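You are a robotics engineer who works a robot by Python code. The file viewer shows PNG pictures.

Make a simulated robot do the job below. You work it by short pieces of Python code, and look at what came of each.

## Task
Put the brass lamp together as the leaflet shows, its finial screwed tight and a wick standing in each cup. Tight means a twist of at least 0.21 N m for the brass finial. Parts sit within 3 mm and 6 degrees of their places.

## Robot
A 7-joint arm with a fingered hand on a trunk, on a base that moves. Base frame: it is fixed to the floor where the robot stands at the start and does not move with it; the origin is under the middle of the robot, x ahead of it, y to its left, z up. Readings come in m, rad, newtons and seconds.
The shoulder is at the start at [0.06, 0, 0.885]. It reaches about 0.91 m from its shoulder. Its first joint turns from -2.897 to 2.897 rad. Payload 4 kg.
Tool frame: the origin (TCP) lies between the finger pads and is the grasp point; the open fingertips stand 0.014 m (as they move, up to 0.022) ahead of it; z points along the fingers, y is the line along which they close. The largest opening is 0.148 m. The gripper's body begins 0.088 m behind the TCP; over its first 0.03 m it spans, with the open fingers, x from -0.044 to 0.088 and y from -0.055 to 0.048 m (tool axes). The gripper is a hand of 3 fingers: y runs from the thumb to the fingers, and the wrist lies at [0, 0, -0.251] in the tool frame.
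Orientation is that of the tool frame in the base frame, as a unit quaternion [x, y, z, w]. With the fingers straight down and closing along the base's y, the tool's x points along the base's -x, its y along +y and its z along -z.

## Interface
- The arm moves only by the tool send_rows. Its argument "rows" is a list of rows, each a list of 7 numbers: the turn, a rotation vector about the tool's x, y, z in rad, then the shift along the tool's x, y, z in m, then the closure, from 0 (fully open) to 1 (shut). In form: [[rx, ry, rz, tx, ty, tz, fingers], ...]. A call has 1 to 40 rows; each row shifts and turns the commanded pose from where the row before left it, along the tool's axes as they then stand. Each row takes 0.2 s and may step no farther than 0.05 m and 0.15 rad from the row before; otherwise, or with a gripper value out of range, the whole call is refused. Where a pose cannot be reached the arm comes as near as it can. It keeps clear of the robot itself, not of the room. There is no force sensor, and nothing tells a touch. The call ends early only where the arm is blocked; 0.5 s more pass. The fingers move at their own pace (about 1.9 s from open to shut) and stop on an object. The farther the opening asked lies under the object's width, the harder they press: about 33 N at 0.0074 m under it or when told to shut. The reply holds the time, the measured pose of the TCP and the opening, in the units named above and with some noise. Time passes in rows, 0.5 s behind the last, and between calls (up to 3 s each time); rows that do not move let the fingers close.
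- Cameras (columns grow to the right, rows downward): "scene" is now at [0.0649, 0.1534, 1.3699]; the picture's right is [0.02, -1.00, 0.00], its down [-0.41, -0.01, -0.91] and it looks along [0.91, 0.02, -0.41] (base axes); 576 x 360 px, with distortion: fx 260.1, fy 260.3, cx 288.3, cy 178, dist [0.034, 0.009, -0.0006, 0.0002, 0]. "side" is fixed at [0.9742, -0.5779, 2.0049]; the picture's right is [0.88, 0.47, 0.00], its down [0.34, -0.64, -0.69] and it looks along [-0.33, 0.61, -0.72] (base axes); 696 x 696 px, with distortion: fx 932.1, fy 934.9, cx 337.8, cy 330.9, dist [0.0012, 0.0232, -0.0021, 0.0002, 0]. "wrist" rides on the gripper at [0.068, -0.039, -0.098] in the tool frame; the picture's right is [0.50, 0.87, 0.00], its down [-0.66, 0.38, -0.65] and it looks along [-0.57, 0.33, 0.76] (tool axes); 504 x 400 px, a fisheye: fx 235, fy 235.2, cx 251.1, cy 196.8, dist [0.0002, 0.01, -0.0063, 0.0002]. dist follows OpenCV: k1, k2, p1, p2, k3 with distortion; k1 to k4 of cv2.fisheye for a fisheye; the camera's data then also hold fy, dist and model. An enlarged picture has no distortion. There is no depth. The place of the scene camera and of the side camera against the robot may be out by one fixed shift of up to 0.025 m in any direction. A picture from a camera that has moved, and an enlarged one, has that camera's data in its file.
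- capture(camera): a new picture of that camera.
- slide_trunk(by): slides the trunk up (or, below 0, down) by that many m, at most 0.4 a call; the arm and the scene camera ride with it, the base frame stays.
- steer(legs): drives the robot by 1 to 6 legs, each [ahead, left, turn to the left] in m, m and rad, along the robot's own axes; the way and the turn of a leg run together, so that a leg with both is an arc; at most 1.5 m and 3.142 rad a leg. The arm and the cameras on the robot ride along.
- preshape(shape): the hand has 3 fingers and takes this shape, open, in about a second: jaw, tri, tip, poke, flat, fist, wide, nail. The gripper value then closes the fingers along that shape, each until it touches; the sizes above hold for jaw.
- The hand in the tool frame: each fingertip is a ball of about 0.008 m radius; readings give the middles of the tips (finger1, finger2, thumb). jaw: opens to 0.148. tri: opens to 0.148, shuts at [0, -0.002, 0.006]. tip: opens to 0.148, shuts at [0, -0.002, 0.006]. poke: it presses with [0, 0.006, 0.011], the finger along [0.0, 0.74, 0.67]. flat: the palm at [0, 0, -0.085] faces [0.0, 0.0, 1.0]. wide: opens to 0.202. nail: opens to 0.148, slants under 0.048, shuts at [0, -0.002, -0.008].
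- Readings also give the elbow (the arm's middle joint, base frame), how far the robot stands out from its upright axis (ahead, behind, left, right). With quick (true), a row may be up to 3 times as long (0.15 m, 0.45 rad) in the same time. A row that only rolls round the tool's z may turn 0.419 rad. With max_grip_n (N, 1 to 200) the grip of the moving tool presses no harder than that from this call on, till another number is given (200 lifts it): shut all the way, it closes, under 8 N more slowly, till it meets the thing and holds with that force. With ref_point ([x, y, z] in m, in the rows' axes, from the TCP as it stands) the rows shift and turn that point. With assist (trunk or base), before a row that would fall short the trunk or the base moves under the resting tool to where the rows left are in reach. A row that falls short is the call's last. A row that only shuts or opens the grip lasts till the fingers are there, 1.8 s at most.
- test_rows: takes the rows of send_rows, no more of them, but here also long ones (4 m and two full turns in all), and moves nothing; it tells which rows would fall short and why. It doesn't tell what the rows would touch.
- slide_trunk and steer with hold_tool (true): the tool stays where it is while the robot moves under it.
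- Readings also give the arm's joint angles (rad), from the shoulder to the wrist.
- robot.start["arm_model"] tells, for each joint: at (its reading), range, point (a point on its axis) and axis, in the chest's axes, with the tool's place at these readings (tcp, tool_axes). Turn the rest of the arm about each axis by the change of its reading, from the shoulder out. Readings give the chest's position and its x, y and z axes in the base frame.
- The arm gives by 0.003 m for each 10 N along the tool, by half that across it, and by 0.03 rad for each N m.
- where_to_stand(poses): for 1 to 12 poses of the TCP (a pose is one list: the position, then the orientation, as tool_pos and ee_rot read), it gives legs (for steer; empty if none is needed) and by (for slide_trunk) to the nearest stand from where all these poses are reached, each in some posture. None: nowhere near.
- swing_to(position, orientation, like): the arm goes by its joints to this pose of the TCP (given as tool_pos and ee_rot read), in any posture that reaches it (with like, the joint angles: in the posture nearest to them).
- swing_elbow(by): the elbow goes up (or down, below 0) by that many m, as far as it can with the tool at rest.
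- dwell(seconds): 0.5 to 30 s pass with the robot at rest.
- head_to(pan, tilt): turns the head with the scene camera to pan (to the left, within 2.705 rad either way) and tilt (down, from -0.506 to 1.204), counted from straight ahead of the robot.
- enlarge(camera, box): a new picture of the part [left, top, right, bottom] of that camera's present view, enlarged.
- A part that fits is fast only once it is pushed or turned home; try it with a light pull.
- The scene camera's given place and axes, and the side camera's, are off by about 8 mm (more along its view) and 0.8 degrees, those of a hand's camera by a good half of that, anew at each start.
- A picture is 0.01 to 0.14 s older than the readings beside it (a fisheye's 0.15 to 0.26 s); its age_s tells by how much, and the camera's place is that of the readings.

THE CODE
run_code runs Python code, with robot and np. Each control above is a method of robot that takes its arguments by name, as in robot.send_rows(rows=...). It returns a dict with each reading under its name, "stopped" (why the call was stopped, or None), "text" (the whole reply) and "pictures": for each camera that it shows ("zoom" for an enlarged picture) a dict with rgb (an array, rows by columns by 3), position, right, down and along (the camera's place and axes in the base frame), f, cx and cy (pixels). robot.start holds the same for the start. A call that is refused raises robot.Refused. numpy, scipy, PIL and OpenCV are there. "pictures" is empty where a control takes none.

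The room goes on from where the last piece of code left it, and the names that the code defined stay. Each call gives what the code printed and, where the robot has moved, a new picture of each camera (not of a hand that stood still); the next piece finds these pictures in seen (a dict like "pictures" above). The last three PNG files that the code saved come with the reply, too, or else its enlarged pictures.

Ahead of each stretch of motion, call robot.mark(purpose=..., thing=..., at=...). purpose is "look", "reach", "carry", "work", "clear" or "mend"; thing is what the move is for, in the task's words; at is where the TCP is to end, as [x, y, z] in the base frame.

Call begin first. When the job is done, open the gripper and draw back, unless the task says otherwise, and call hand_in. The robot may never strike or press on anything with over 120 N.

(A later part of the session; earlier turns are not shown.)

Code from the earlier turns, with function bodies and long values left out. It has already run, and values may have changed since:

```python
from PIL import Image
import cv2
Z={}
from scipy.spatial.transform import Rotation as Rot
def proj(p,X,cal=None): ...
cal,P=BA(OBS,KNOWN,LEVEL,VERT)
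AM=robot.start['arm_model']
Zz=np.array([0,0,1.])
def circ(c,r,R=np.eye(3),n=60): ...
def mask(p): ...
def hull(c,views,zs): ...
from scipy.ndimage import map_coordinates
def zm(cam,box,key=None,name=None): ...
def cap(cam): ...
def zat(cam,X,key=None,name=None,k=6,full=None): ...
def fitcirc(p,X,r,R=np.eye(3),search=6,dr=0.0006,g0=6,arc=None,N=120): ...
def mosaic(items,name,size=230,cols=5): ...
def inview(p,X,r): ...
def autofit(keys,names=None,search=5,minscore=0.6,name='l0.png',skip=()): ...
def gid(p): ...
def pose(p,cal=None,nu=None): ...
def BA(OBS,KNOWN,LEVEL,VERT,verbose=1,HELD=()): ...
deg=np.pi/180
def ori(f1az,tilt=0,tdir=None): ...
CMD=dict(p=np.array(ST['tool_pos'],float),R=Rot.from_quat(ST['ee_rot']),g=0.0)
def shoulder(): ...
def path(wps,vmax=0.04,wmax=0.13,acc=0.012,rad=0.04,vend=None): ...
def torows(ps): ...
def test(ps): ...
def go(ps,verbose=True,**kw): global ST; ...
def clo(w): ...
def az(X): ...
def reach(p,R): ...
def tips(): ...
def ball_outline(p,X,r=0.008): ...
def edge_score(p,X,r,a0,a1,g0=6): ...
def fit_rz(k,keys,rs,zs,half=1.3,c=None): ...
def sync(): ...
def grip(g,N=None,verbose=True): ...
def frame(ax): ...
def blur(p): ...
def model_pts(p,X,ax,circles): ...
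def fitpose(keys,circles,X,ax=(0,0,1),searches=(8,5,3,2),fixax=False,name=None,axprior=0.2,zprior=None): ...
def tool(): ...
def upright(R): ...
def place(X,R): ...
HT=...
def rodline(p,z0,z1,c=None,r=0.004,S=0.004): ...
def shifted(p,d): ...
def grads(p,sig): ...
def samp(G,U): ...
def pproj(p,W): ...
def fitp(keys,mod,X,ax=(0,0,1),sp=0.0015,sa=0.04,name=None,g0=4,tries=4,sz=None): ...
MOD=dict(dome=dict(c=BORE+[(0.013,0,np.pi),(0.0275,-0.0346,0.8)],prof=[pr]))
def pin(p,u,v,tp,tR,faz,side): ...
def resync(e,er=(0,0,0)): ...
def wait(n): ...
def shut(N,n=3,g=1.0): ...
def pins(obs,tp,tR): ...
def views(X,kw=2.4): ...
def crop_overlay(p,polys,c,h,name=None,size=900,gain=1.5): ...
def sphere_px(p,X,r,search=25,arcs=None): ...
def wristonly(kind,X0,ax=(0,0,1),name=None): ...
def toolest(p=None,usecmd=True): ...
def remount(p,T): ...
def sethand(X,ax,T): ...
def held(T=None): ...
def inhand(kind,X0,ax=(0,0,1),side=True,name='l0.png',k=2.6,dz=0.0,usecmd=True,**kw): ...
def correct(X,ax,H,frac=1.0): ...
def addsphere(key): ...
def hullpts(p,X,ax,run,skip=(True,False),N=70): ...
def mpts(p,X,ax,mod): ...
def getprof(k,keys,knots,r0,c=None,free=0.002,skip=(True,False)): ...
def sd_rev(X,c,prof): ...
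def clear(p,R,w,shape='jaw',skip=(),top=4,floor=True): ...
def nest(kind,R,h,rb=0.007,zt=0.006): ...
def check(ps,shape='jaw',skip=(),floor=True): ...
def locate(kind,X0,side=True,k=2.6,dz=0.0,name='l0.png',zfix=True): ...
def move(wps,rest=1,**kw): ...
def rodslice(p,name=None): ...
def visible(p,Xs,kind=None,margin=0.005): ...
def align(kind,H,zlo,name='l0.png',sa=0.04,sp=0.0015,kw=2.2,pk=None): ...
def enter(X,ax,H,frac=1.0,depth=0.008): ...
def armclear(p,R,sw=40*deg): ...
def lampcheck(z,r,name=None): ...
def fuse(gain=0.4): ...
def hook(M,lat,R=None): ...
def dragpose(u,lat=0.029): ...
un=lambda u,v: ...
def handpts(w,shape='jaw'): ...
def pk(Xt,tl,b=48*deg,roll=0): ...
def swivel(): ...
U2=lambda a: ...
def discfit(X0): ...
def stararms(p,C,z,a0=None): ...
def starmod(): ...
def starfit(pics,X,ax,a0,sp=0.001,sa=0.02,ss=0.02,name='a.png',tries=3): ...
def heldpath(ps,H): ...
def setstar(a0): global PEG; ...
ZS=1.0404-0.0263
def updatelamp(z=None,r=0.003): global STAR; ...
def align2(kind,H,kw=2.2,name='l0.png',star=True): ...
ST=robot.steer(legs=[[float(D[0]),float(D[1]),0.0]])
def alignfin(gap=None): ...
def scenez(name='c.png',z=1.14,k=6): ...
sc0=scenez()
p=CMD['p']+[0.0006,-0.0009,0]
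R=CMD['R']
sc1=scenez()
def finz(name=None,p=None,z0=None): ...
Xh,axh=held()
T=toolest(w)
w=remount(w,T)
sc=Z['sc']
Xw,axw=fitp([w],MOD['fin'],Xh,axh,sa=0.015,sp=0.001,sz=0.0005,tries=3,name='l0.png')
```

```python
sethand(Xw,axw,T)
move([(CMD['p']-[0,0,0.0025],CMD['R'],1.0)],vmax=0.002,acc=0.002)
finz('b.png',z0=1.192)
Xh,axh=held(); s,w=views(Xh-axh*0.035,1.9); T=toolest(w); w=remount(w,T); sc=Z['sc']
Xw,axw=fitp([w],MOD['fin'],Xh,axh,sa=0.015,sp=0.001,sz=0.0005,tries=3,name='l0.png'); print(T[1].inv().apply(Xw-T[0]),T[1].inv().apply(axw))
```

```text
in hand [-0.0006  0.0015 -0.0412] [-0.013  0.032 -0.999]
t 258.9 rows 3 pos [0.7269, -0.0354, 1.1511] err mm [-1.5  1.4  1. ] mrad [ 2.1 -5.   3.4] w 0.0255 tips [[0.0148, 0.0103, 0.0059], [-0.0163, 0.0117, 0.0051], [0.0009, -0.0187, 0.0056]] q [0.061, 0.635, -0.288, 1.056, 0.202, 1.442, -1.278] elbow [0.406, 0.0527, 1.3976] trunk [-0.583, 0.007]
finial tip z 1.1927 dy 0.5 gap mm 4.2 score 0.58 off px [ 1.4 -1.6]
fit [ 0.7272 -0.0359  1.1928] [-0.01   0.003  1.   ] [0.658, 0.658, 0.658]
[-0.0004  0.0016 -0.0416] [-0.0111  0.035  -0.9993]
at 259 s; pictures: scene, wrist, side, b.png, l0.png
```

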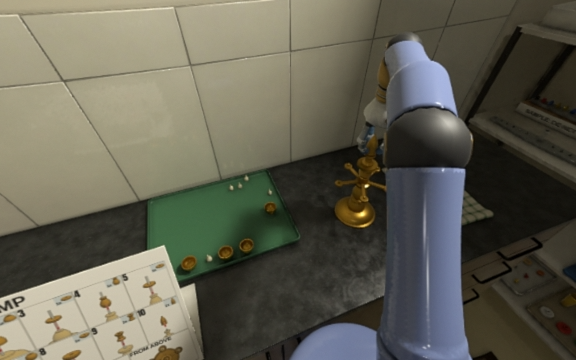

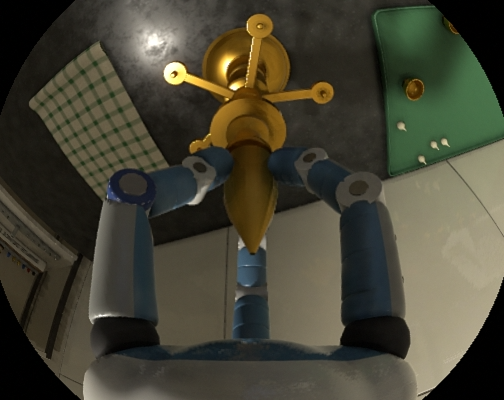

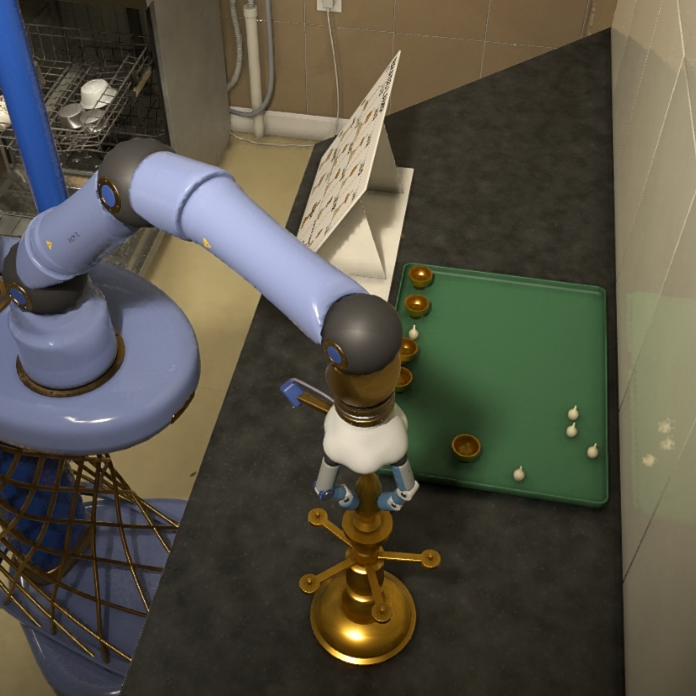

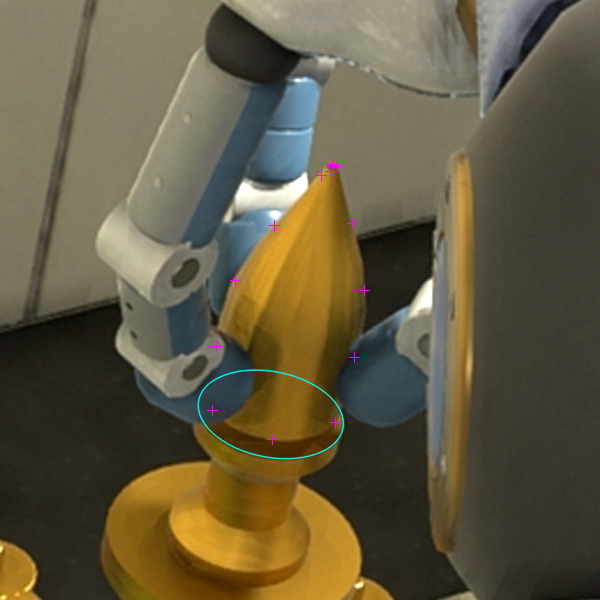

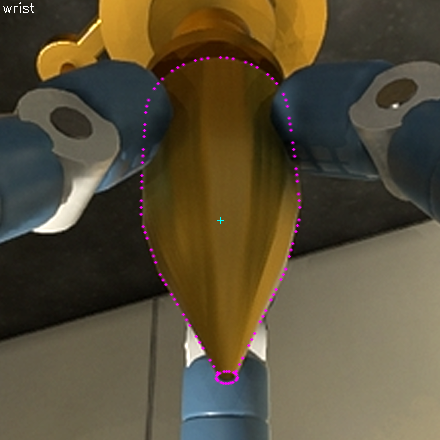

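```python
def turn(ang,dz=0.0,step=0.14,c=np.array([-0.0002,-0.0001,0.0055]),g=None,rest=1):
    p0,R0=CMD['p'].copy(),CMD['R']; C=p0+R0.apply(c); n=int(np.ceil(abs(ang)/step))+1
    v=np.ones(n); v[0]=v[-1]=0.5; u=np.cumsum(v)/v.sum(); out=[]
    for a in u:
        Q=Rot.from_rotvec([0,0,-ang*a]); out.append((C+Q.apply(p0-C)+[0,0,dz*a],Q*R0,CMD['g'] if g is None else g))
    return out+[out[-1]]*rest
ps=turn(120*deg,-0.0005); r=test(ps); assert 'every row' in r['text']
robot.mark(purpose="work", thing="finial (step 10)", at=[0.728,-0.036,1.148])
go(ps); finz('b.png',z0=1.192)
s=zat('side',np.r_[P['rodtop'][:2],ZS],'t9',k=4); Xs_,axs_,a0_=starfit([s],np.r_[P['rodtop'][:2],1.0404],Zz,22.5,ss=0.02,sa=0.005)
```

```text
every row is in reach
fingertips at the last pose, as now bent (base frame): [[0.746, -0.04, 1.143], [0.718, -0.054, 1.145], [0.72, -0.02, 1.143]]
t 262.4 rows 17 pos [0.7293, -0.0355, 1.1521] err mm [0.4 1.2 2.5] mrad [-1.1 -5.9  9.6] w 0.026 tips [[0.0148, 0.0103, 0.0059], [-0.0161, 0.0122, 0.0046], [-0.0008, -0.0192, 0.0046]] q [-0.162, 0.731, -0.709, 1.012, 0.41, 1.518, 0.707] elbow [0.4248, 0.091, 1.379] trunk [-0.583, 0.007]
finial tip z 1.1945 dy -2.0 gap mm 6.0 score 0.05 off px [-7.1 -1.5]
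star [ 0.7285 -0.0368  1.0418] [-0.0012 -0.0053  1.    ] 22.5 [0.553, 0.553, 0.553]
at 262 s; pictures: scene, wrist, side, b.png, a.png
```

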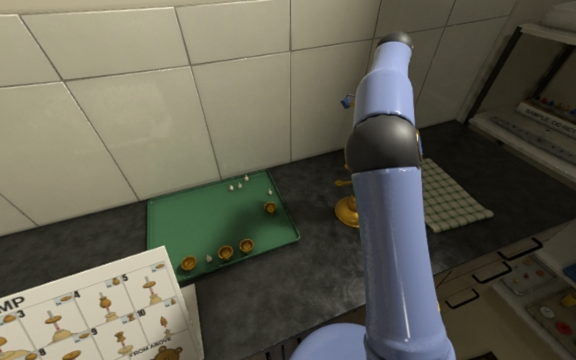

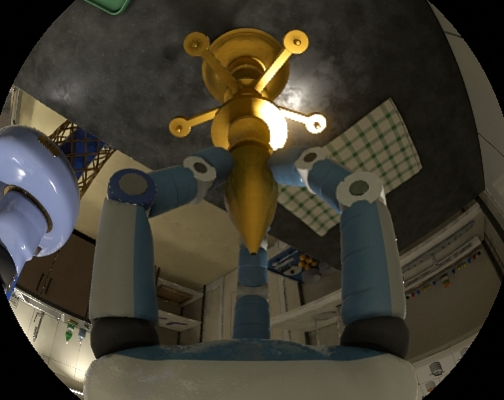

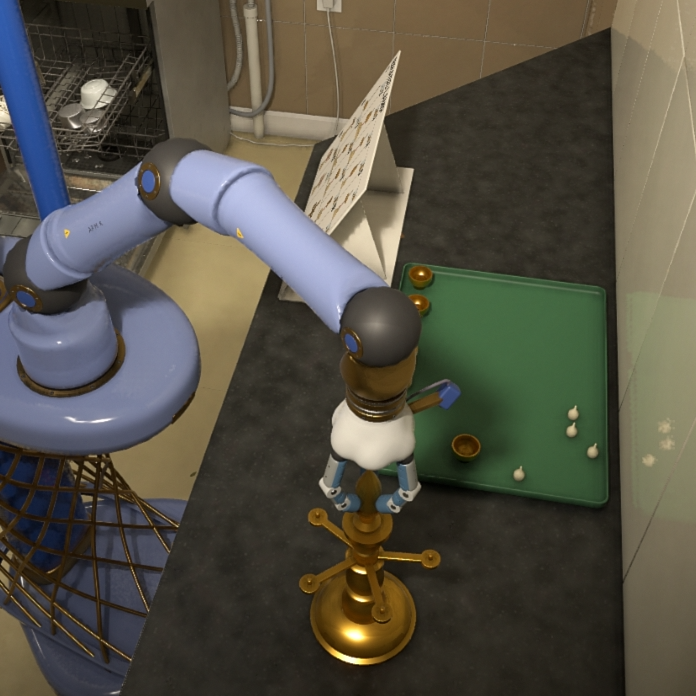

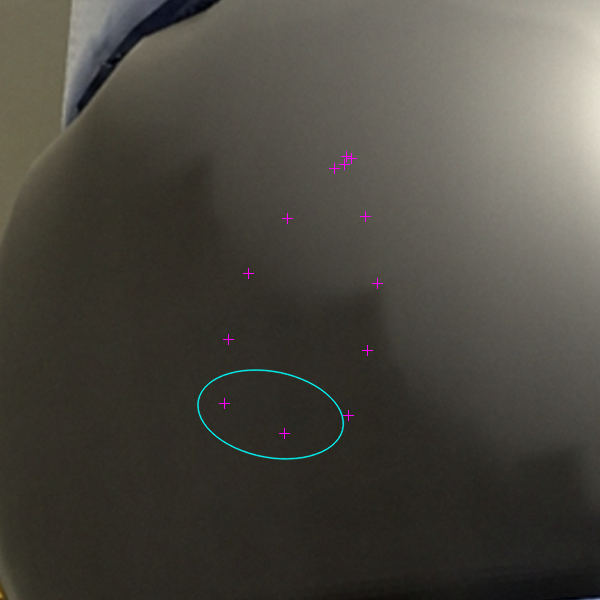

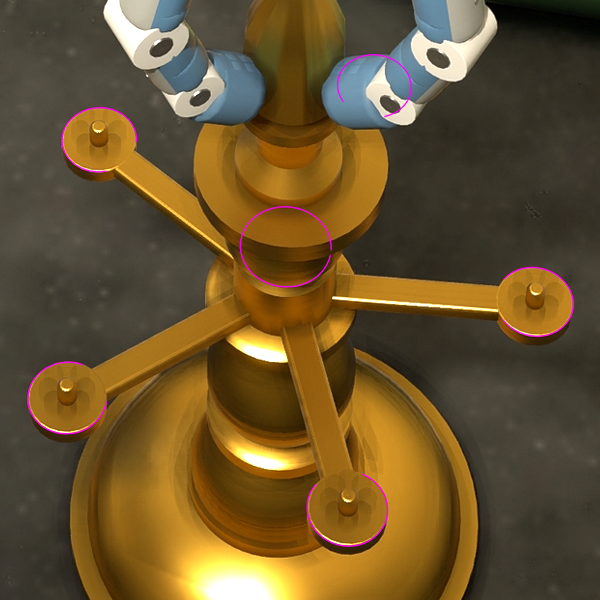

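```python
Z['s_th0']=Z['vs']
def footview(keys,name='a.png'):
    C=np.r_[P['rodtop'][:2],1.1263]; ims=[]
    for k in keys:
        p=Z[k]; ims.append(crop_overlay(p,[],proj(p,C+[0.004,-0.009,0.004]),75,size=500,gain=2.6))
        zs=np.arange(-0.009,0.009,0.00005); an=np.linspace(-66-25,-66+25,40)*deg
        W=C+np.stack([0.0147*np.cos(an)[None]+0*zs[:,None],0.0147*np.sin(an)[None]+0*zs[:,None],zs[:,None]+0*an[None]],-1); U=pproj(p,W)
        pr=map_coordinates(p['rgb'].astype(float).mean(-1),[U[...,1],U[...,0]],order=1).mean(1); g=np.gradient(cv2.GaussianBlur(pr[:,None],(0,0),4)[:,0])
        from scipy.signal import find_peaks
        i,_=find_peaks(np.abs(g),height=0.08); print(k,[(round(zs[j]*1e3,2),round(g[j],2)) for j in i])
    Image.fromarray(np.hstack(ims)).save(name)
zat('side',np.r_[P['rodtop'][:2],1.155],'s_th1',k=6); footview(['s_th0','s_th1'])
```

```text
s_th0 [(np.float64(-7.15), np.float64(-0.95)), (np.float64(-2.1), np.float64(1.0)), (np.float64(-1.25), np.float64(-0.38)), (np.float64(0.25), np.float64(-0.14)), (np.float64(0.95), np.float64(-0.12)), (np.float64(4.05), np.float64(-0.29)), (np.float64(5.25), np.float64(0.83)), (np.float64(6.0), np.float64(-0.1))]
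s_th1 [(np.float64(-7.15), np.float64(-0.84)), (np.float64(-2.15), np.float64(0.74)), (np.float64(-1.4), np.float64(-0.23)), (np.float64(-0.25), np.float64(-0.13)), (np.float64(0.8), np.float64(-0.13)), (np.float64(3.4), np.float64(-0.3)), (np.float64(4.8), np.float64(0.87))]
at 262 s; pictures: a.png
```

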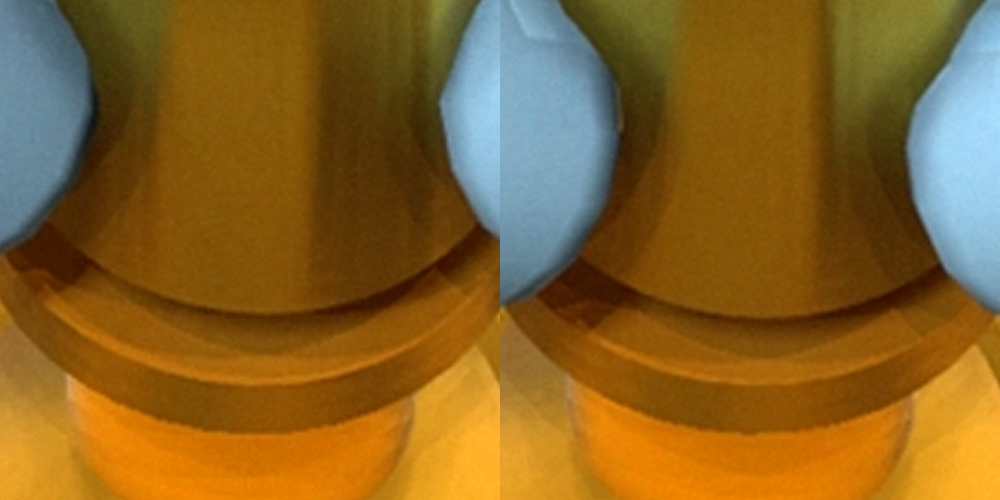

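```python
print(ST["joints allow a turn about the tool's z of"], AM if len(str(AM))<1500 else '')
ps=turn(120*deg,-0.0002); r=test(ps); assert 'every row' in r['text']
go(ps); print(ST["joints allow a turn about the tool's z of"])
zat('side',np.r_[P['rodtop'][:2],1.155],'s_th2',k=6); footview(['s_th1','s_th2'])
```

```text
[2.443, -4.014] {'at': [-0.24627, 0.05637, -0.75608, 1.11771, 0.04224, 1.98287, -2.0628], 'range': [[-2.86234, 2.86234], [-1.46608, 2.05949], [-2.56563, 2.56563], [0.03491, 2.56563], [-2.86234, 2.86234], [-2.00713, 2.00713], [-3.00197, 3.00197]], 'point': [[0.06, 0.0, -0.1617], [0.06, 0.0, 0.0002], [0.0655, 0.0014, 0.101], [0.1102, -0.0132, 0.3348], [0.1817, -0.0498, 0.4096], [0.3593, -0.145, 0.4976], [0.3593, -0.145, 0.4276]], 'axis': [[0.0, 0.0, -1.0], [-0.2439, 0.9698, 0.0], [0.0547, 0.0137, 0.9984], [0.4869, 0.8726, -0.0386], [0.8077, -0.433, 0.4002], [0.4724, 0.8814, 0.0001], [-0.0003, 0.0003, -1.0]], 'slides': [False, False, False, False, False, False, False], 'tcp': [0.3592, -0.1449, 0.2469], 'tool_axes': [[-1.0, 0.0, 0.0003], [0.0, 1.0, 0.0003], [-0.0003, 0.0003, -1.0]]}
every row is in reach
fingertips at the last pose, as now bent (base frame): [[0.716, -0.05, 1.143], [0.717, -0.02, 1.145], [0.747, -0.038, 1.144]]
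t 266.0 rows 17 pos [0.7287, -0.0371, 1.1511] err mm [-0.   0.1  1.7] mrad [-4.6 -1.1  2.4] w 0.0264 tips [[0.015, 0.0115, 0.0051], [-0.0163, 0.0113, 0.0048], [0.0001, -0.0188, 0.0053]] q [-0.215, 0.869, -1.031, 0.927, 0.716, 1.682, 2.683] elbow [0.4482, 0.1037, 1.3465] trunk [-0.583, 0.007]
[0.349, -6.109]
s_th1 [(np.float64(-7.15), np.float64(-0.84)), (np.float64(-2.15), np.float64(0.74)), (np.float64(-1.4), np.float64(-0.23)), (np.float64(-0.25), np.float64(-0.13)), (np.float64(0.8), np.float64(-0.13)), (np.float64(3.4), np.float64(-0.3)), (np.float64(4.8), np.float64(0.87))]
s_th2 [(np.float64(-8.0), np.float64(0.08)), (np.float64(-7.1), np.float64(-0.62)), (np.float64(-6.05), np.float64(0.15)), (np.float64(-4.9), np.float64(0.15)), (np.float64(-3.7), np.float64(0.19)), (np.float64(-2.2), np.float64(0.44)), (np.float64(-0.65), np.float64(0.18)), (np.float64(0.65), np.float64(0.24)), (np.float64(2.15), np.float64(0.16)), (np.float64(3.3), np.float64(0.15)), (np.float64(4.45), np.float64(0.13)), (np.float64(5.35), np.float64(0.14)), (np.float64(6.35), np.float64(0.14))]
at 266 s; pictures: scene, wrist, side, a.png
```

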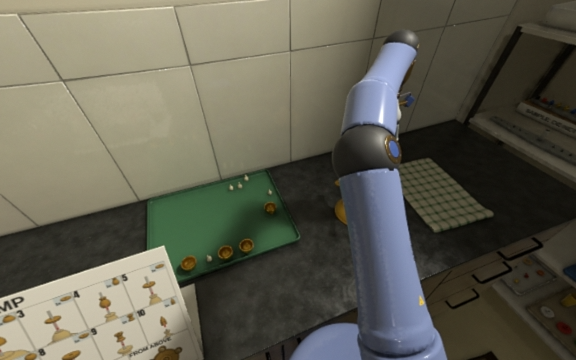

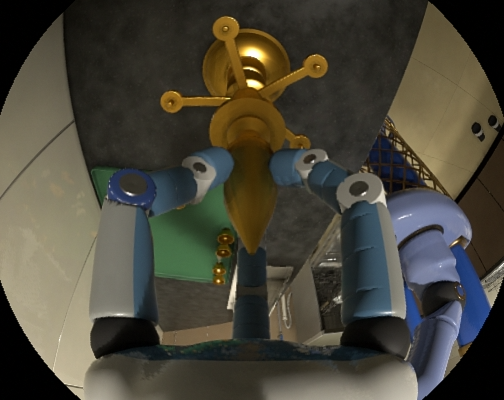

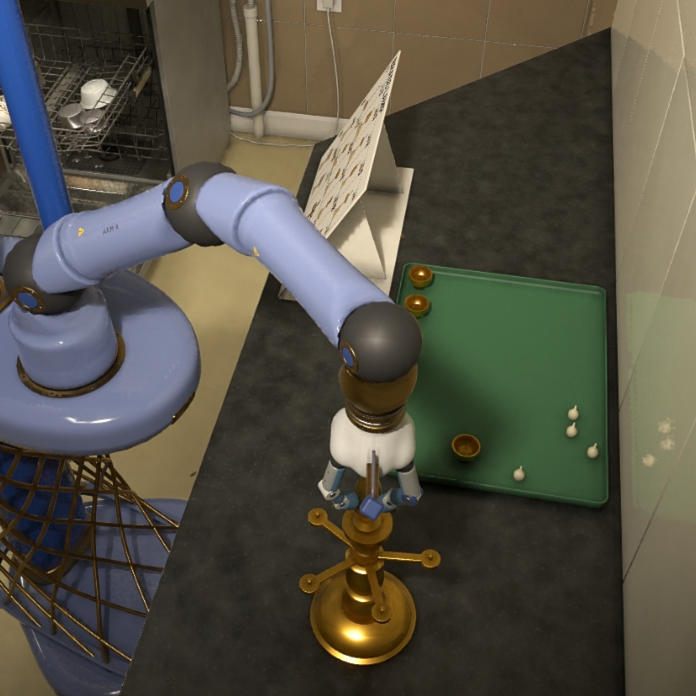

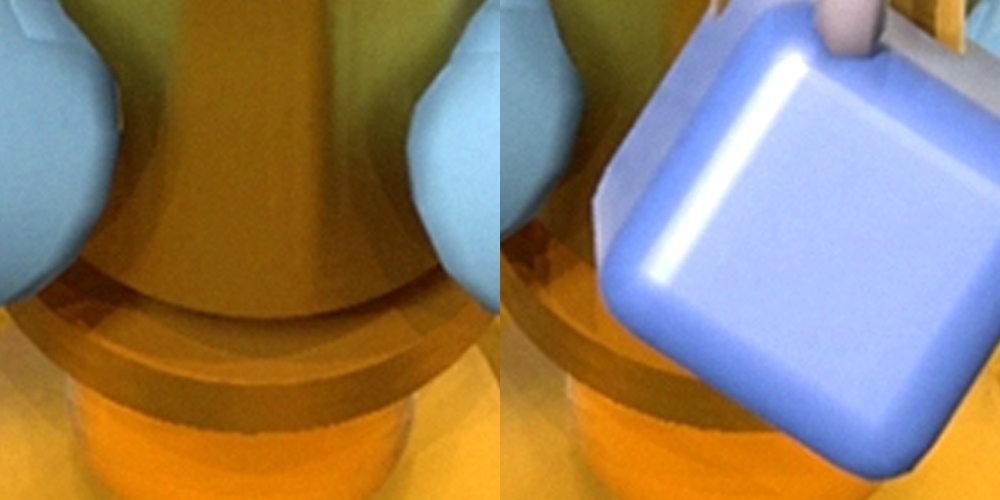

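```python
def f1az(R=None):
    v=(R or CMD['R']).apply([np.cos(30*deg),np.sin(30*deg),0]); return np.degrees(np.arctan2(v[1],v[0]))
def roll(p,R,ang,g,step=0.40,dz=0.0,ramp=(0.3,0.65)):
    k=len(ramp); n=max(int(np.ceil(abs(ang)/step-2*sum(ramp))),0); v=np.r_[ramp,np.ones(n),ramp[::-1]]; u=np.cumsum(v)/v.sum()
    return [(np.array(p)+[0,0,dz*a],R*Rot.from_rotvec([0,0,ang*a]),g) for a in u]
print(CMD['p']+CMD['R'].apply([-0.0002,-0.0001,0.0055]),f1az())
go_=clo(0.040); Pc=np.array([0.7283,-0.0364,1.152]); Rr=ori(f1az()*deg)
ps=[(CMD['p'].copy(),CMD['R'],go_),(Pc,Rr,go_)]+roll(Pc,Rr,-335*deg,go_); ps+=[ps[-1]]
r=test(ps); assert 'every row' in r['text']
go(ps,max_grip_n=200); print(ST["joints allow a turn about the tool's z of"],f1az())
finz('b.png',z0=1.192)
Xh=np.r_[P['rodtop'][:2],1.192]; w=zat('wrist',Xh-[0,0,0.035],'vw',k=1.9); w=remount(w,(CMD['p']+[0,0,-0.0005],CMD['R']))
Xw,axw=fitp([w],MOD['fin'],Xh,Zz,sa=0.005,sp=0.001,sz=0.0005,tries=3,name='l0.png')
```

```text
[ 0.7287 -0.0369  1.1439] -124.99909549631583
every row is in reach
fingertips at the last pose, as now bent (base frame): [[0.711, -0.043, 1.147], [0.727, -0.016, 1.147], [0.744, -0.045, 1.147]]
t 271.2 rows 20 pos [0.7296, -0.0358, 1.1513] err mm [ 1.3  0.6 -0.7] mrad [-2.   3.5 -1.7] w 0.0397 tips [[0.024, 0.0146, 0.0056], [-0.0243, 0.0136, 0.0066], [0.0002, -0.0273, 0.0062]] q [0.199, 0.661, -0.005, 0.986, 0.002, 1.497, -2.819] elbow [0.4114, 0.0292, 1.3907] trunk [-0.583, 0.007]
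[6.283, -0.175] -149.99909549631585
finial tip z 1.192 dy 0.75 gap mm 3.5 score 0.65 off px [ 1.4 -1.4]
fit [ 0.7286 -0.038   1.1927] [ 0.002 -0.009  1.   ] [0.625, 0.625, 0.625]
at 271 s; pictures: scene, wrist, side, b.png, l0.png
```

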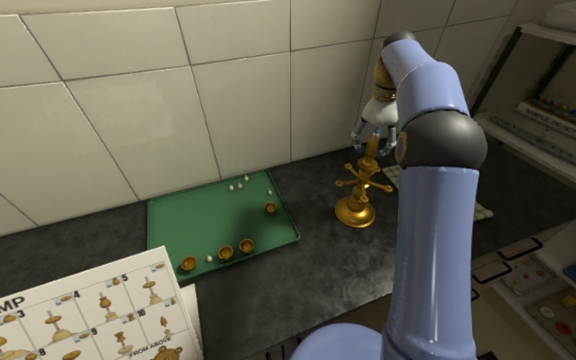

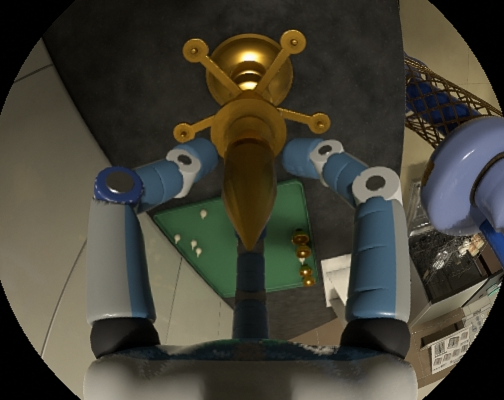

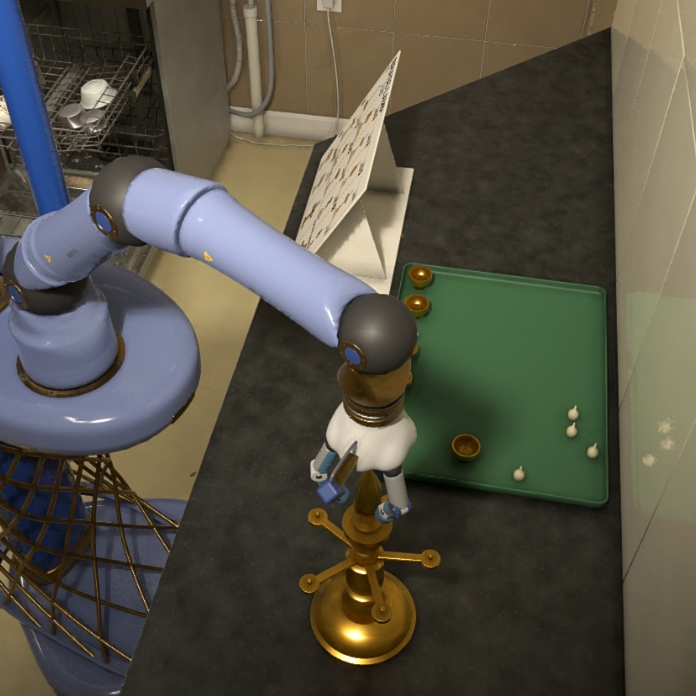

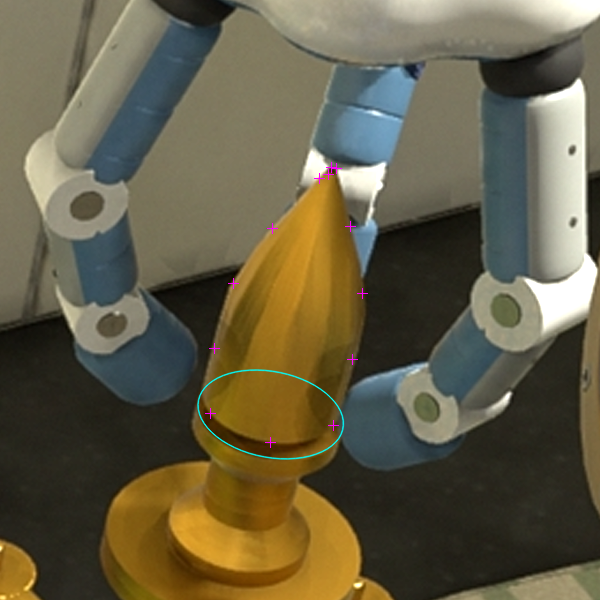

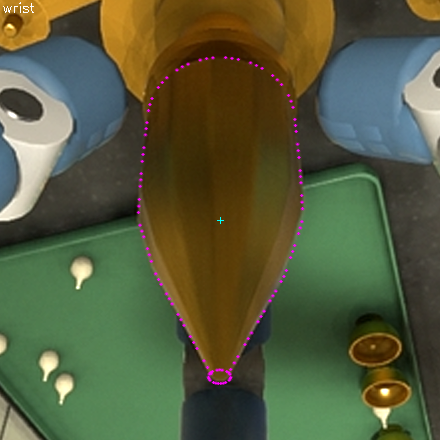

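```python
Pc=np.array([0.7281,-0.0368,1.152])
def stroke(ang=340,N=12,dz=-0.0012,back=True):
    R=CMD['R']; go([(Pc,R,1.0)]*2,max_grip_n=N)
    assert 0.022<ST['width']<0.031
    ps=roll(Pc,R,ang*deg,1.0,step=0.36,dz=dz); r=robot.test_rows(rows=torows(ps)); assert 'every row' in r['text'],r['text']
    go(ps)
def rollback(ang=340):
    R=CMD['R']; ps=[(CMD['p'].copy(),R,go_)]+roll(CMD['p'].copy(),R,-ang*deg,go_); ps+=[ps[-1]]
    r=robot.test_rows(rows=torows(ps)); assert 'every row' in r['text'],r['text']; go(ps,max_grip_n=200)
def lampstate(name='a.png'):
    s=zat('side',np.r_[P['rodtop'][:2],ZS],'t9',k=4); return starfit([s],np.r_[P['rodtop'][:2],1.0404],Zz,ST_A,ss=0.04,sa=0.004,sp=0.0007,name=name)
ST_A=22.5
stroke(); rollback(); Pc=CMD['p'].copy()
finz('b.png',z0=1.191); lampstate()
```

```text
t 273.3 rows 2 pos [0.7263, -0.0358, 1.1507] err mm [-1.8  1.  -1.3] mrad [-1.   1.7 -2.7] w 0.025 tips [[0.0164, 0.0104, 0.0061], [-0.0172, 0.0101, 0.0061], [-0.0004, -0.0204, 0.0067]] q [0.199, 0.656, -0.005, 0.997, 0.002, 1.491, -2.819] elbow [0.4069, 0.0286, 1.3926] trunk [-0.583, 0.007]
t 277.6 rows 19 pos [0.7279, -0.0354, 1.1497] err mm [-0.2  1.4 -1.1] mrad [1.5 1.3 3.2] w 0.0246 tips [[0.0164, 0.0104, 0.0061], [-0.0174, 0.0089, 0.0059], [-0.0004, -0.0204, 0.0067]] q [-0.265, 0.853, -1.075, 0.995, 0.726, 1.63, 2.747] elbow [0.4456, 0.1129, 1.3568] trunk [-0.583, 0.007]
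t 282.4 rows 19 pos [0.7275, -0.0375, 1.1527] err mm [-0.6 -0.7  1.9] mrad [0.7 2.7 0. ] w 0.0392 tips [[0.024, 0.0133, 0.0059], [-0.0255, 0.0139, 0.0052], [0.0001, -0.0285, 0.0067]] q [0.215, 0.658, 0.023, 0.988, -0.014, 1.499, -2.815] elbow [0.4093, 0.0297, 1.3908] trunk [-0.583, 0.007]
finial tip z 1.1907 dy 0.75 gap mm 2.2 score 0.67 off px [ 1.6 -1.6]
star [ 0.7283 -0.0366  1.0414] [-0.0006 -0.0038  1.    ] 22.5 [0.546, 0.546, 0.546]
at 282 s; pictures: scene, wrist, side, b.png, a.png
```

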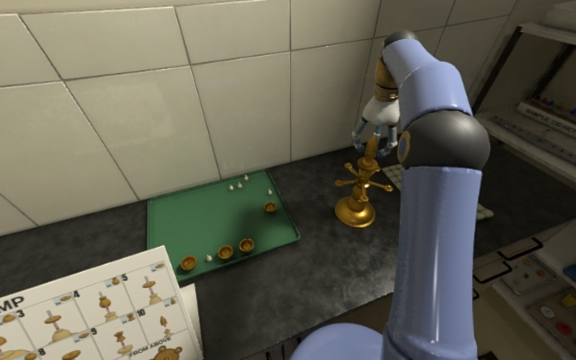

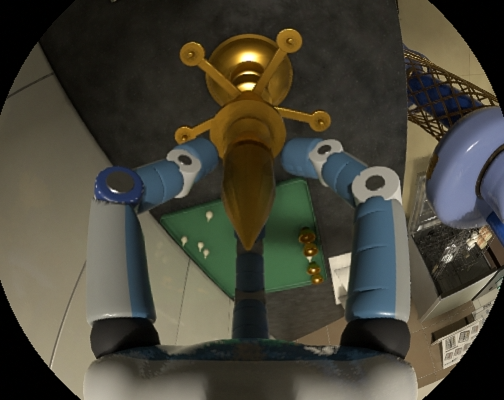

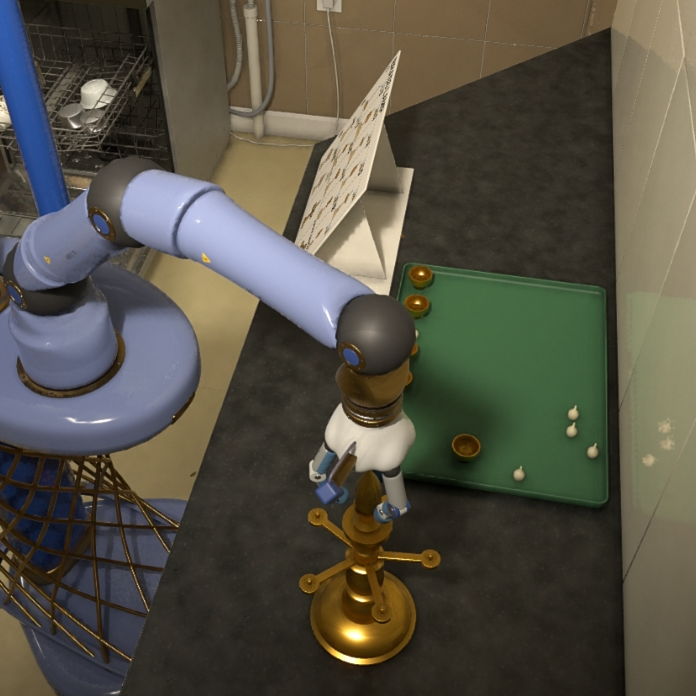

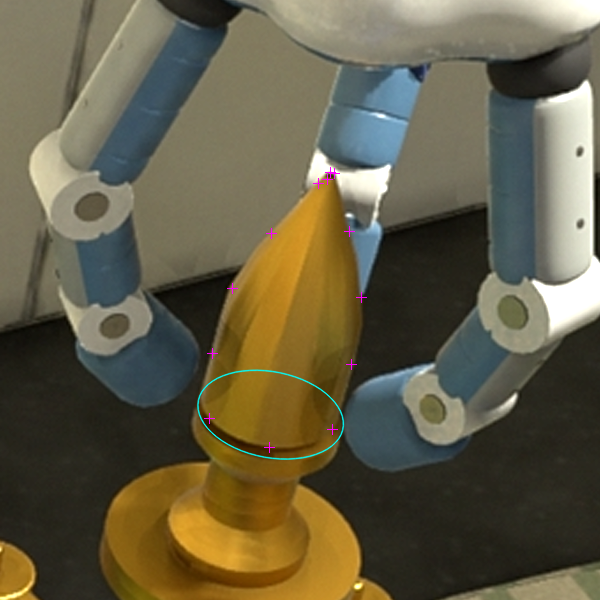

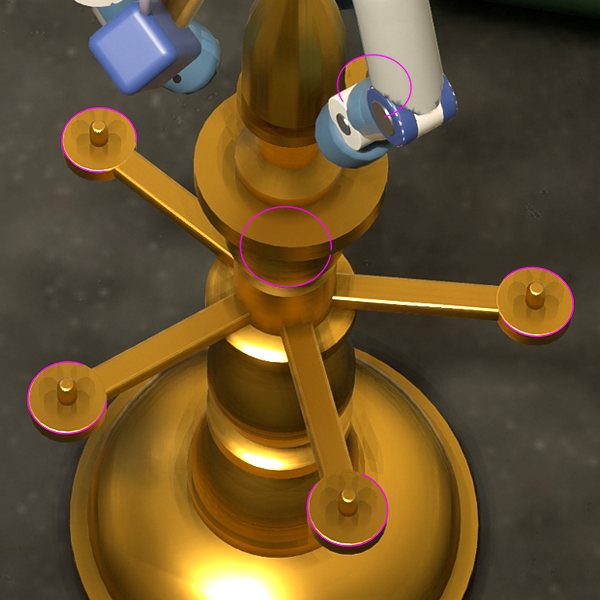

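```python
zat('side',np.r_[P['rodtop'][:2],1.155],'s_th3',k=6); Z['sc3']=Z['sc']
stroke(); rollback(); Pc=CMD['p'].copy()
finz(None,z0=1.190); lampstate(None if False else 'l0.png')
zat('side',np.r_[P['rodtop'][:2],1.155],'s_th4',k=6); footview(['s_th3','s_th4'])
Z['sc4']=Z['sc']; Image.fromarray(np.hstack([crop_overlay(Z[k],[],proj(Z[k],np.r_[P['rodtop'][:2],1.128]),50,size=500) for k in('sc3','sc4')])).save('b.png')
```

```text
t 283.5 rows 2 pos [0.7276, -0.0377, 1.1524] err mm [-0.5 -0.9  1.6] mrad [-0.3  4.5 -1.7] w 0.0251 tips [[0.0167, 0.0107, 0.0064], [-0.0178, 0.011, 0.0055], [-0.0004, -0.0216, 0.0055]] q [0.215, 0.658, 0.021, 0.988, -0.012, 1.497, -2.812] elbow [0.4093, 0.0297, 1.3908] trunk [-0.583, 0.007]
t 288.5 rows 19 pos [0.7275, -0.0359, 1.1495] err mm [-0.6  0.9 -0.1] mrad [-1.5 -1.3  6. ] w 0.0254 tips [[0.0167, 0.0102, 0.0053], [-0.018, 0.0101, 0.0058], [0.0002, -0.0206, 0.0062]] q [-0.272, 0.859, -1.087, 1.002, 0.737, 1.625, 2.742] elbow [0.4478, 0.1175, 1.3564] trunk [-0.583, 0.007]
t 293.7 rows 19 pos [0.7264, -0.0362, 1.1482] err mm [-1.7  0.6 -1.4] mrad [-3.5 -2.   2.7] w 0.0389 tips [[0.0243, 0.0143, 0.0059], [-0.0245, 0.0143, 0.0054], [-0.0001, -0.0283, 0.0061]] q [0.215, 0.651, 0.023, 1.014, -0.016, 1.475, -2.815] elbow [0.4081, 0.0261, 1.3953] trunk [-0.583, 0.007]
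finial tip z 1.1897 dy 0.5 gap mm 1.2 score 0.64 off px [ 1.3 -1.5]
star [ 0.7284 -0.0366  1.0413] [ 0.0009 -0.0015  1.    ] 22.6 [0.54, 0.54, 0.54]
s_th3 [(np.float64(-7.1), np.float64(-0.88)), (np.float64(-1.2), np.float64(-0.18)), (np.float64(-0.35), np.float64(-0.15)), (np.float64(0.95), np.float64(-0.15)), (np.float64(2.4), np.float64(-0.09)), (np.float64(3.25), np.float64(0.62))]
s_th4 [(np.float64(-7.1), np.float64(-0.88)), (np.float64(-2.05), np.float64(-0.23)), (np.float64(-0.9), np.float64(-0.12)), (np.float64(0.5), np.float64(-0.18)), (np.float64(2.05), np.float64(0.6)), (np.float64(4.5), np.float64(0.09))]
at 294 s; pictures: scene, wrist, side, l0.png, a.png, b.png
```

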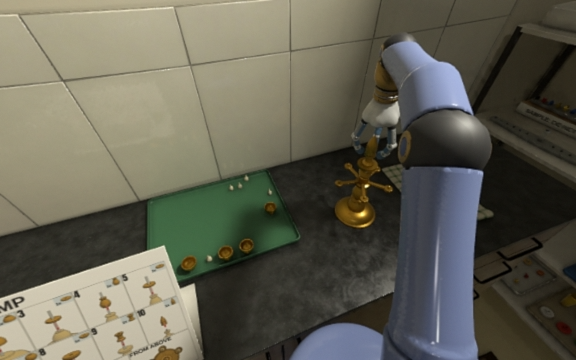

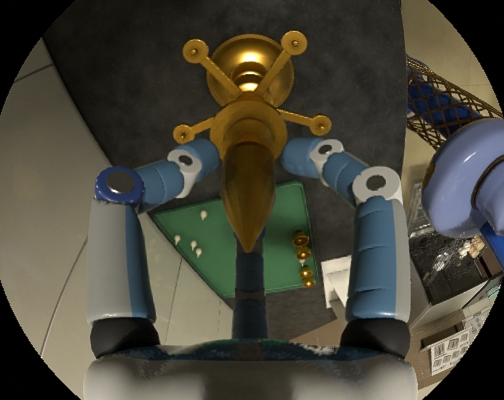

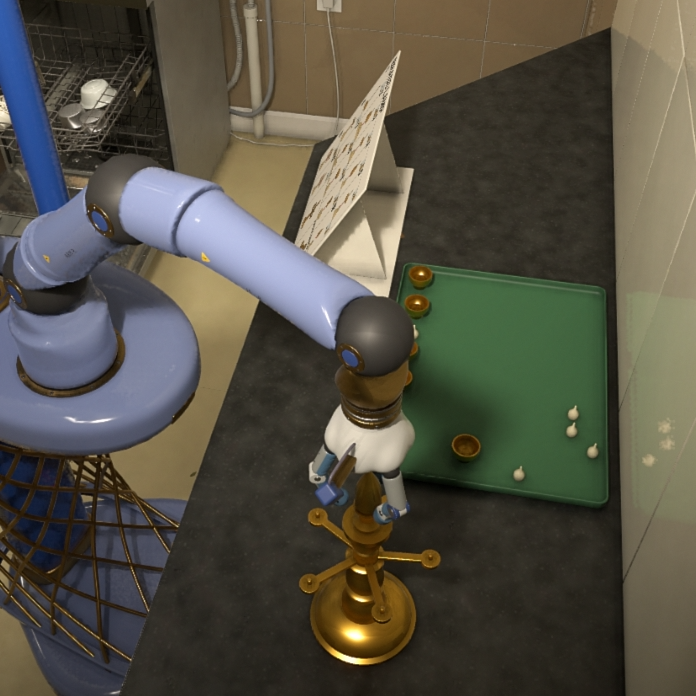

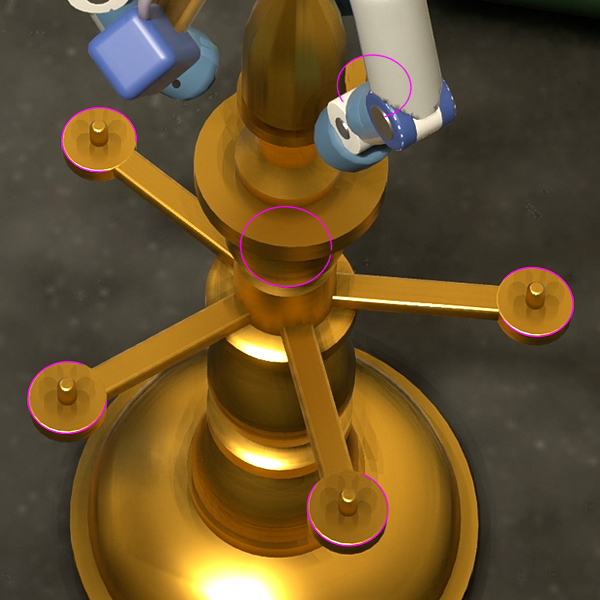

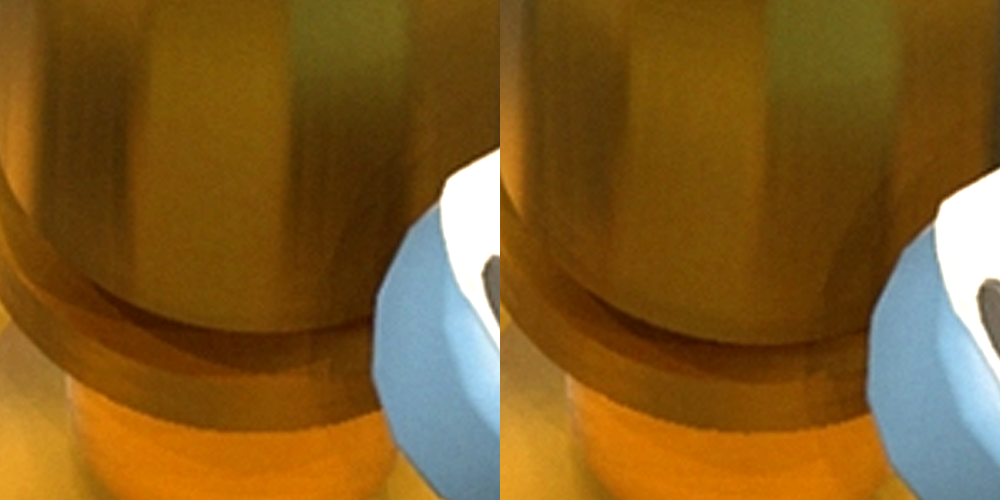

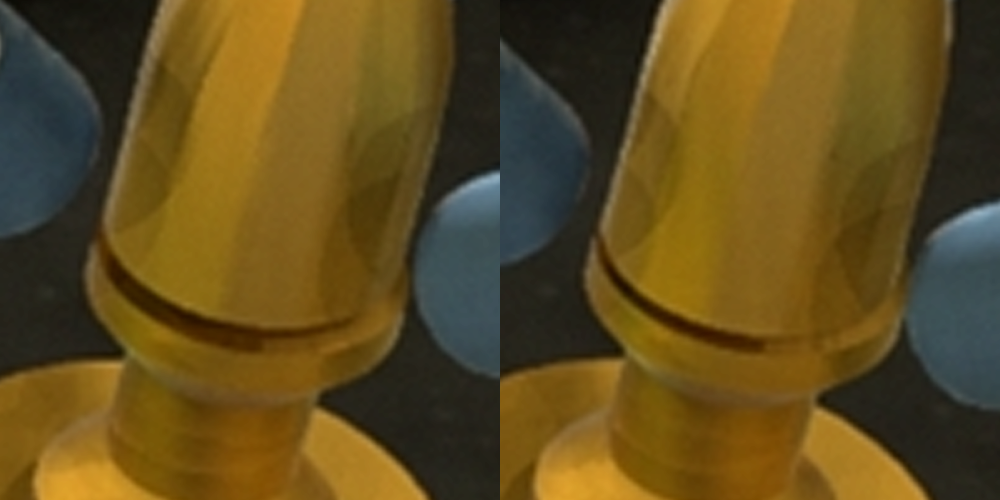

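```python
def facet(key):
    "unrolled band of the finial as the hand camera sees it"
    w=zat('wrist',CMD['p']+[0,0,0.012],key,k=2.6); return w
R=CMD['R']; go([(Pc,R,1.0)]*2,max_grip_n=12); facet('fa0')
go(roll(Pc,R,215*deg,1.0,step=0.36,dz=-0.00075)+[(Pc-[0,0,0.00075],R*Rot.from_rotvec([0,0,215*deg]),1.0)]); facet('fa1'); print(f1az())
lampstate('l0.png'); zat('side',np.r_[P['rodtop'][:2],1.155],'s_th5',k=6); footview(['s_th4','s_th5'])
Image.fromarray(np.hstack([np.clip(Z[k]['rgb']*1.6,0,255).astype(np.uint8) for k in('fa0','fa1')])).save('b.png')
```

```text
t 295.7 rows 2 pos [0.7284, -0.0365, 1.149] err mm [ 0.3  0.3 -0.6] mrad [-3.5 -2.   2.7] w 0.0245 tips [[0.0168, 0.0099, 0.0057], [-0.0185, 0.0109, 0.0054], [0.0003, -0.0208, 0.006]] q [0.216, 0.651, 0.023, 1.012, -0.014, 1.475, -2.815] elbow [0.4081, 0.0261, 1.3953] trunk [-0.583, 0.007]
t 299.0 rows 14 pos [0.7276, -0.035, 1.1474] err mm [-0.5  1.8 -1.4] mrad [ 0.4 -2.   1.2] w 0.0245 tips [[0.0178, 0.0098, 0.0056], [-0.0172, 0.01, 0.0057], [0.0005, -0.0188, 0.0059]] q [-0.133, 0.731, -0.686, 1.011, 0.438, 1.529, 0.7] elbow [0.426, 0.0866, 1.3766] trunk [-0.583, 0.007]
-4.999095496315955
star [ 0.7283 -0.0366  1.0414] [ 0.001 -0.004  1.   ] 22.6 [0.561, 0.561, 0.561]
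s_th4 [(np.float64(-7.1), np.float64(-0.88)), (np.float64(-2.05), np.float64(-0.23)), (np.float64(-0.9), np.float64(-0.12)), (np.float64(0.5), np.float64(-0.18)), (np.float64(2.05), np.float64(0.6)), (np.float64(4.5), np.float64(0.09))]
s_th5 [(np.float64(-7.1), np.float64(-0.84)), (np.float64(-2.1), np.float64(0.51)), (np.float64(-1.25), np.float64(-0.16)), (np.float64(-0.15), np.float64(-0.27)), (np.float64(0.6), np.float64(-0.24)), (np.float64(1.35), np.float64(0.49)), (np.float64(2.1), np.float64(-0.11)), (np.float64(2.65), np.float64(-0.1)), (np.float64(3.8), np.float64(0.21)), (np.float64(6.1), np.float64(0.1))]
at 299 s; pictures: scene, wrist, side, l0.png, a.png, b.png
```

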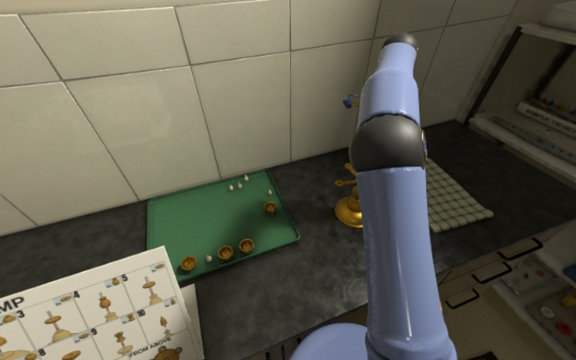

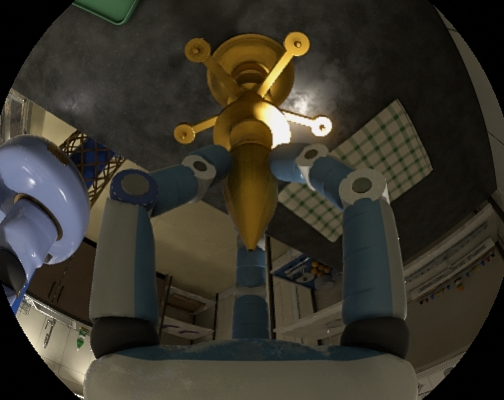

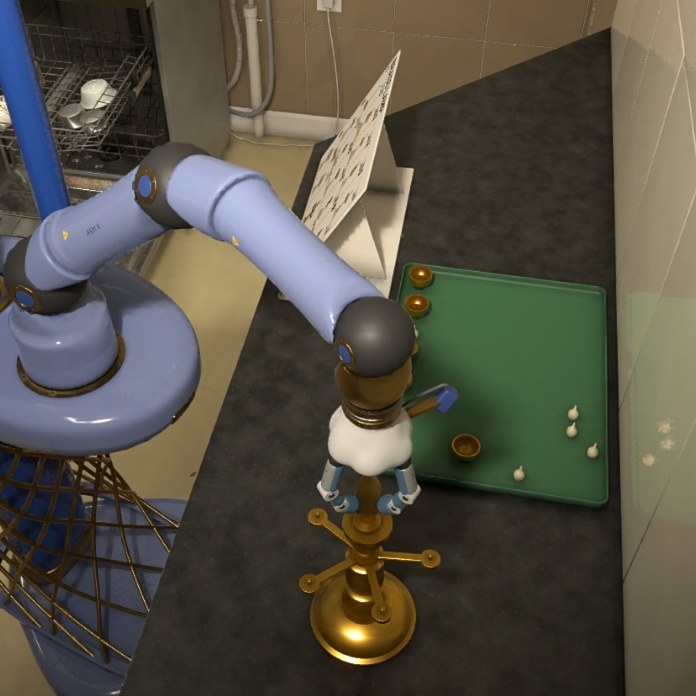

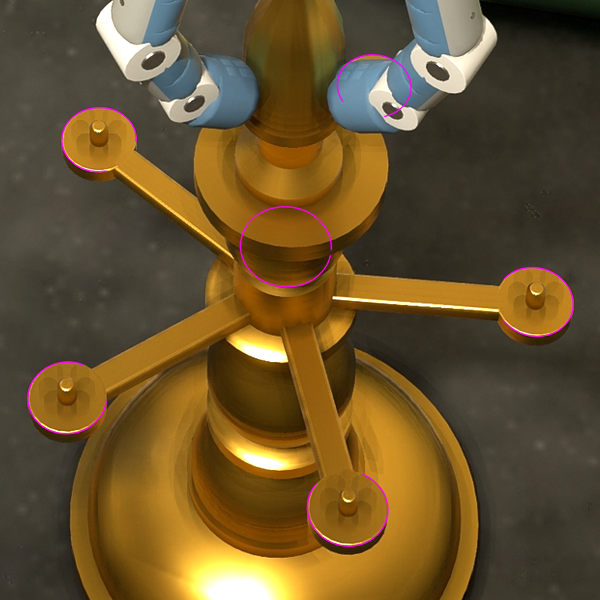

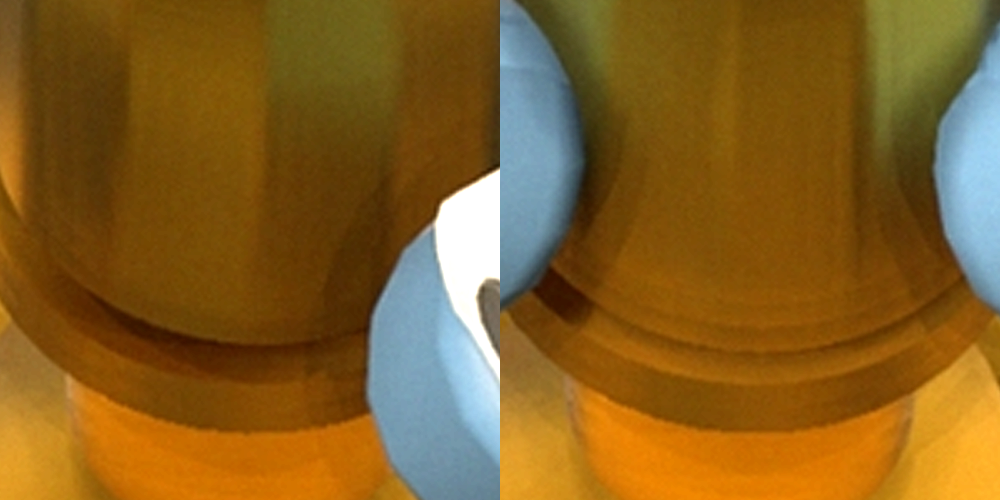

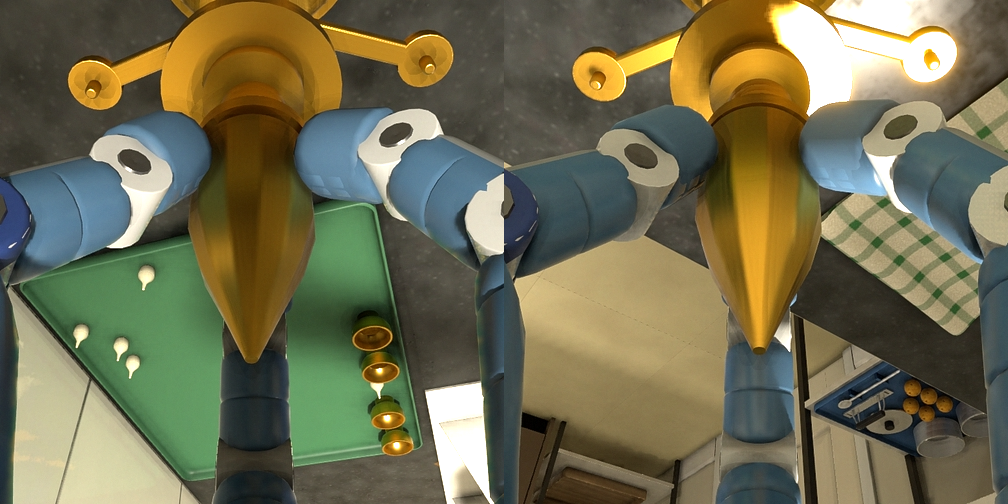

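```python
R=CMD['R']; p=CMD['p'].copy(); ps=roll(p,R,122*deg,1.0,step=0.25,dz=-0.00045); ps+=[ps[-1]]; r=test(ps); assert 'every row' in r['text']
go(ps); facet('fa2'); print(f1az())
lampstate('l0.png')
Image.fromarray(np.hstack([np.clip(Z[k]['rgb']*1.6,0,255).astype(np.uint8) for k in('fa1','fa2')])).save('b.png')
```

```text
every row is in reach
fingertips at the last pose, as now bent (base frame): [[0.715, -0.053, 1.141], [0.719, -0.018, 1.141], [0.746, -0.038, 1.141]]
t 301.8 rows 12 pos [0.727, -0.0363, 1.148] err mm [-1.1  0.5 -0.4] mrad [ 1.2 -4.3  1.8] w 0.0246 tips [[0.0172, 0.009, 0.005], [-0.0175, 0.009, 0.0057], [0.0002, -0.0209, 0.0062]] q [-0.281, 0.848, -1.084, 1.025, 0.728, 1.609, 2.688] elbow [0.4406, 0.12, 1.3566] trunk [-0.583, 0.007]
-126.99909549631593
star [ 0.7283 -0.0366  1.0413] [ 0.0005 -0.0042  1.    ] 22.5 [0.55, 0.55, 0.55]
at 302 s; pictures: scene, wrist, side, l0.png, b.png
```

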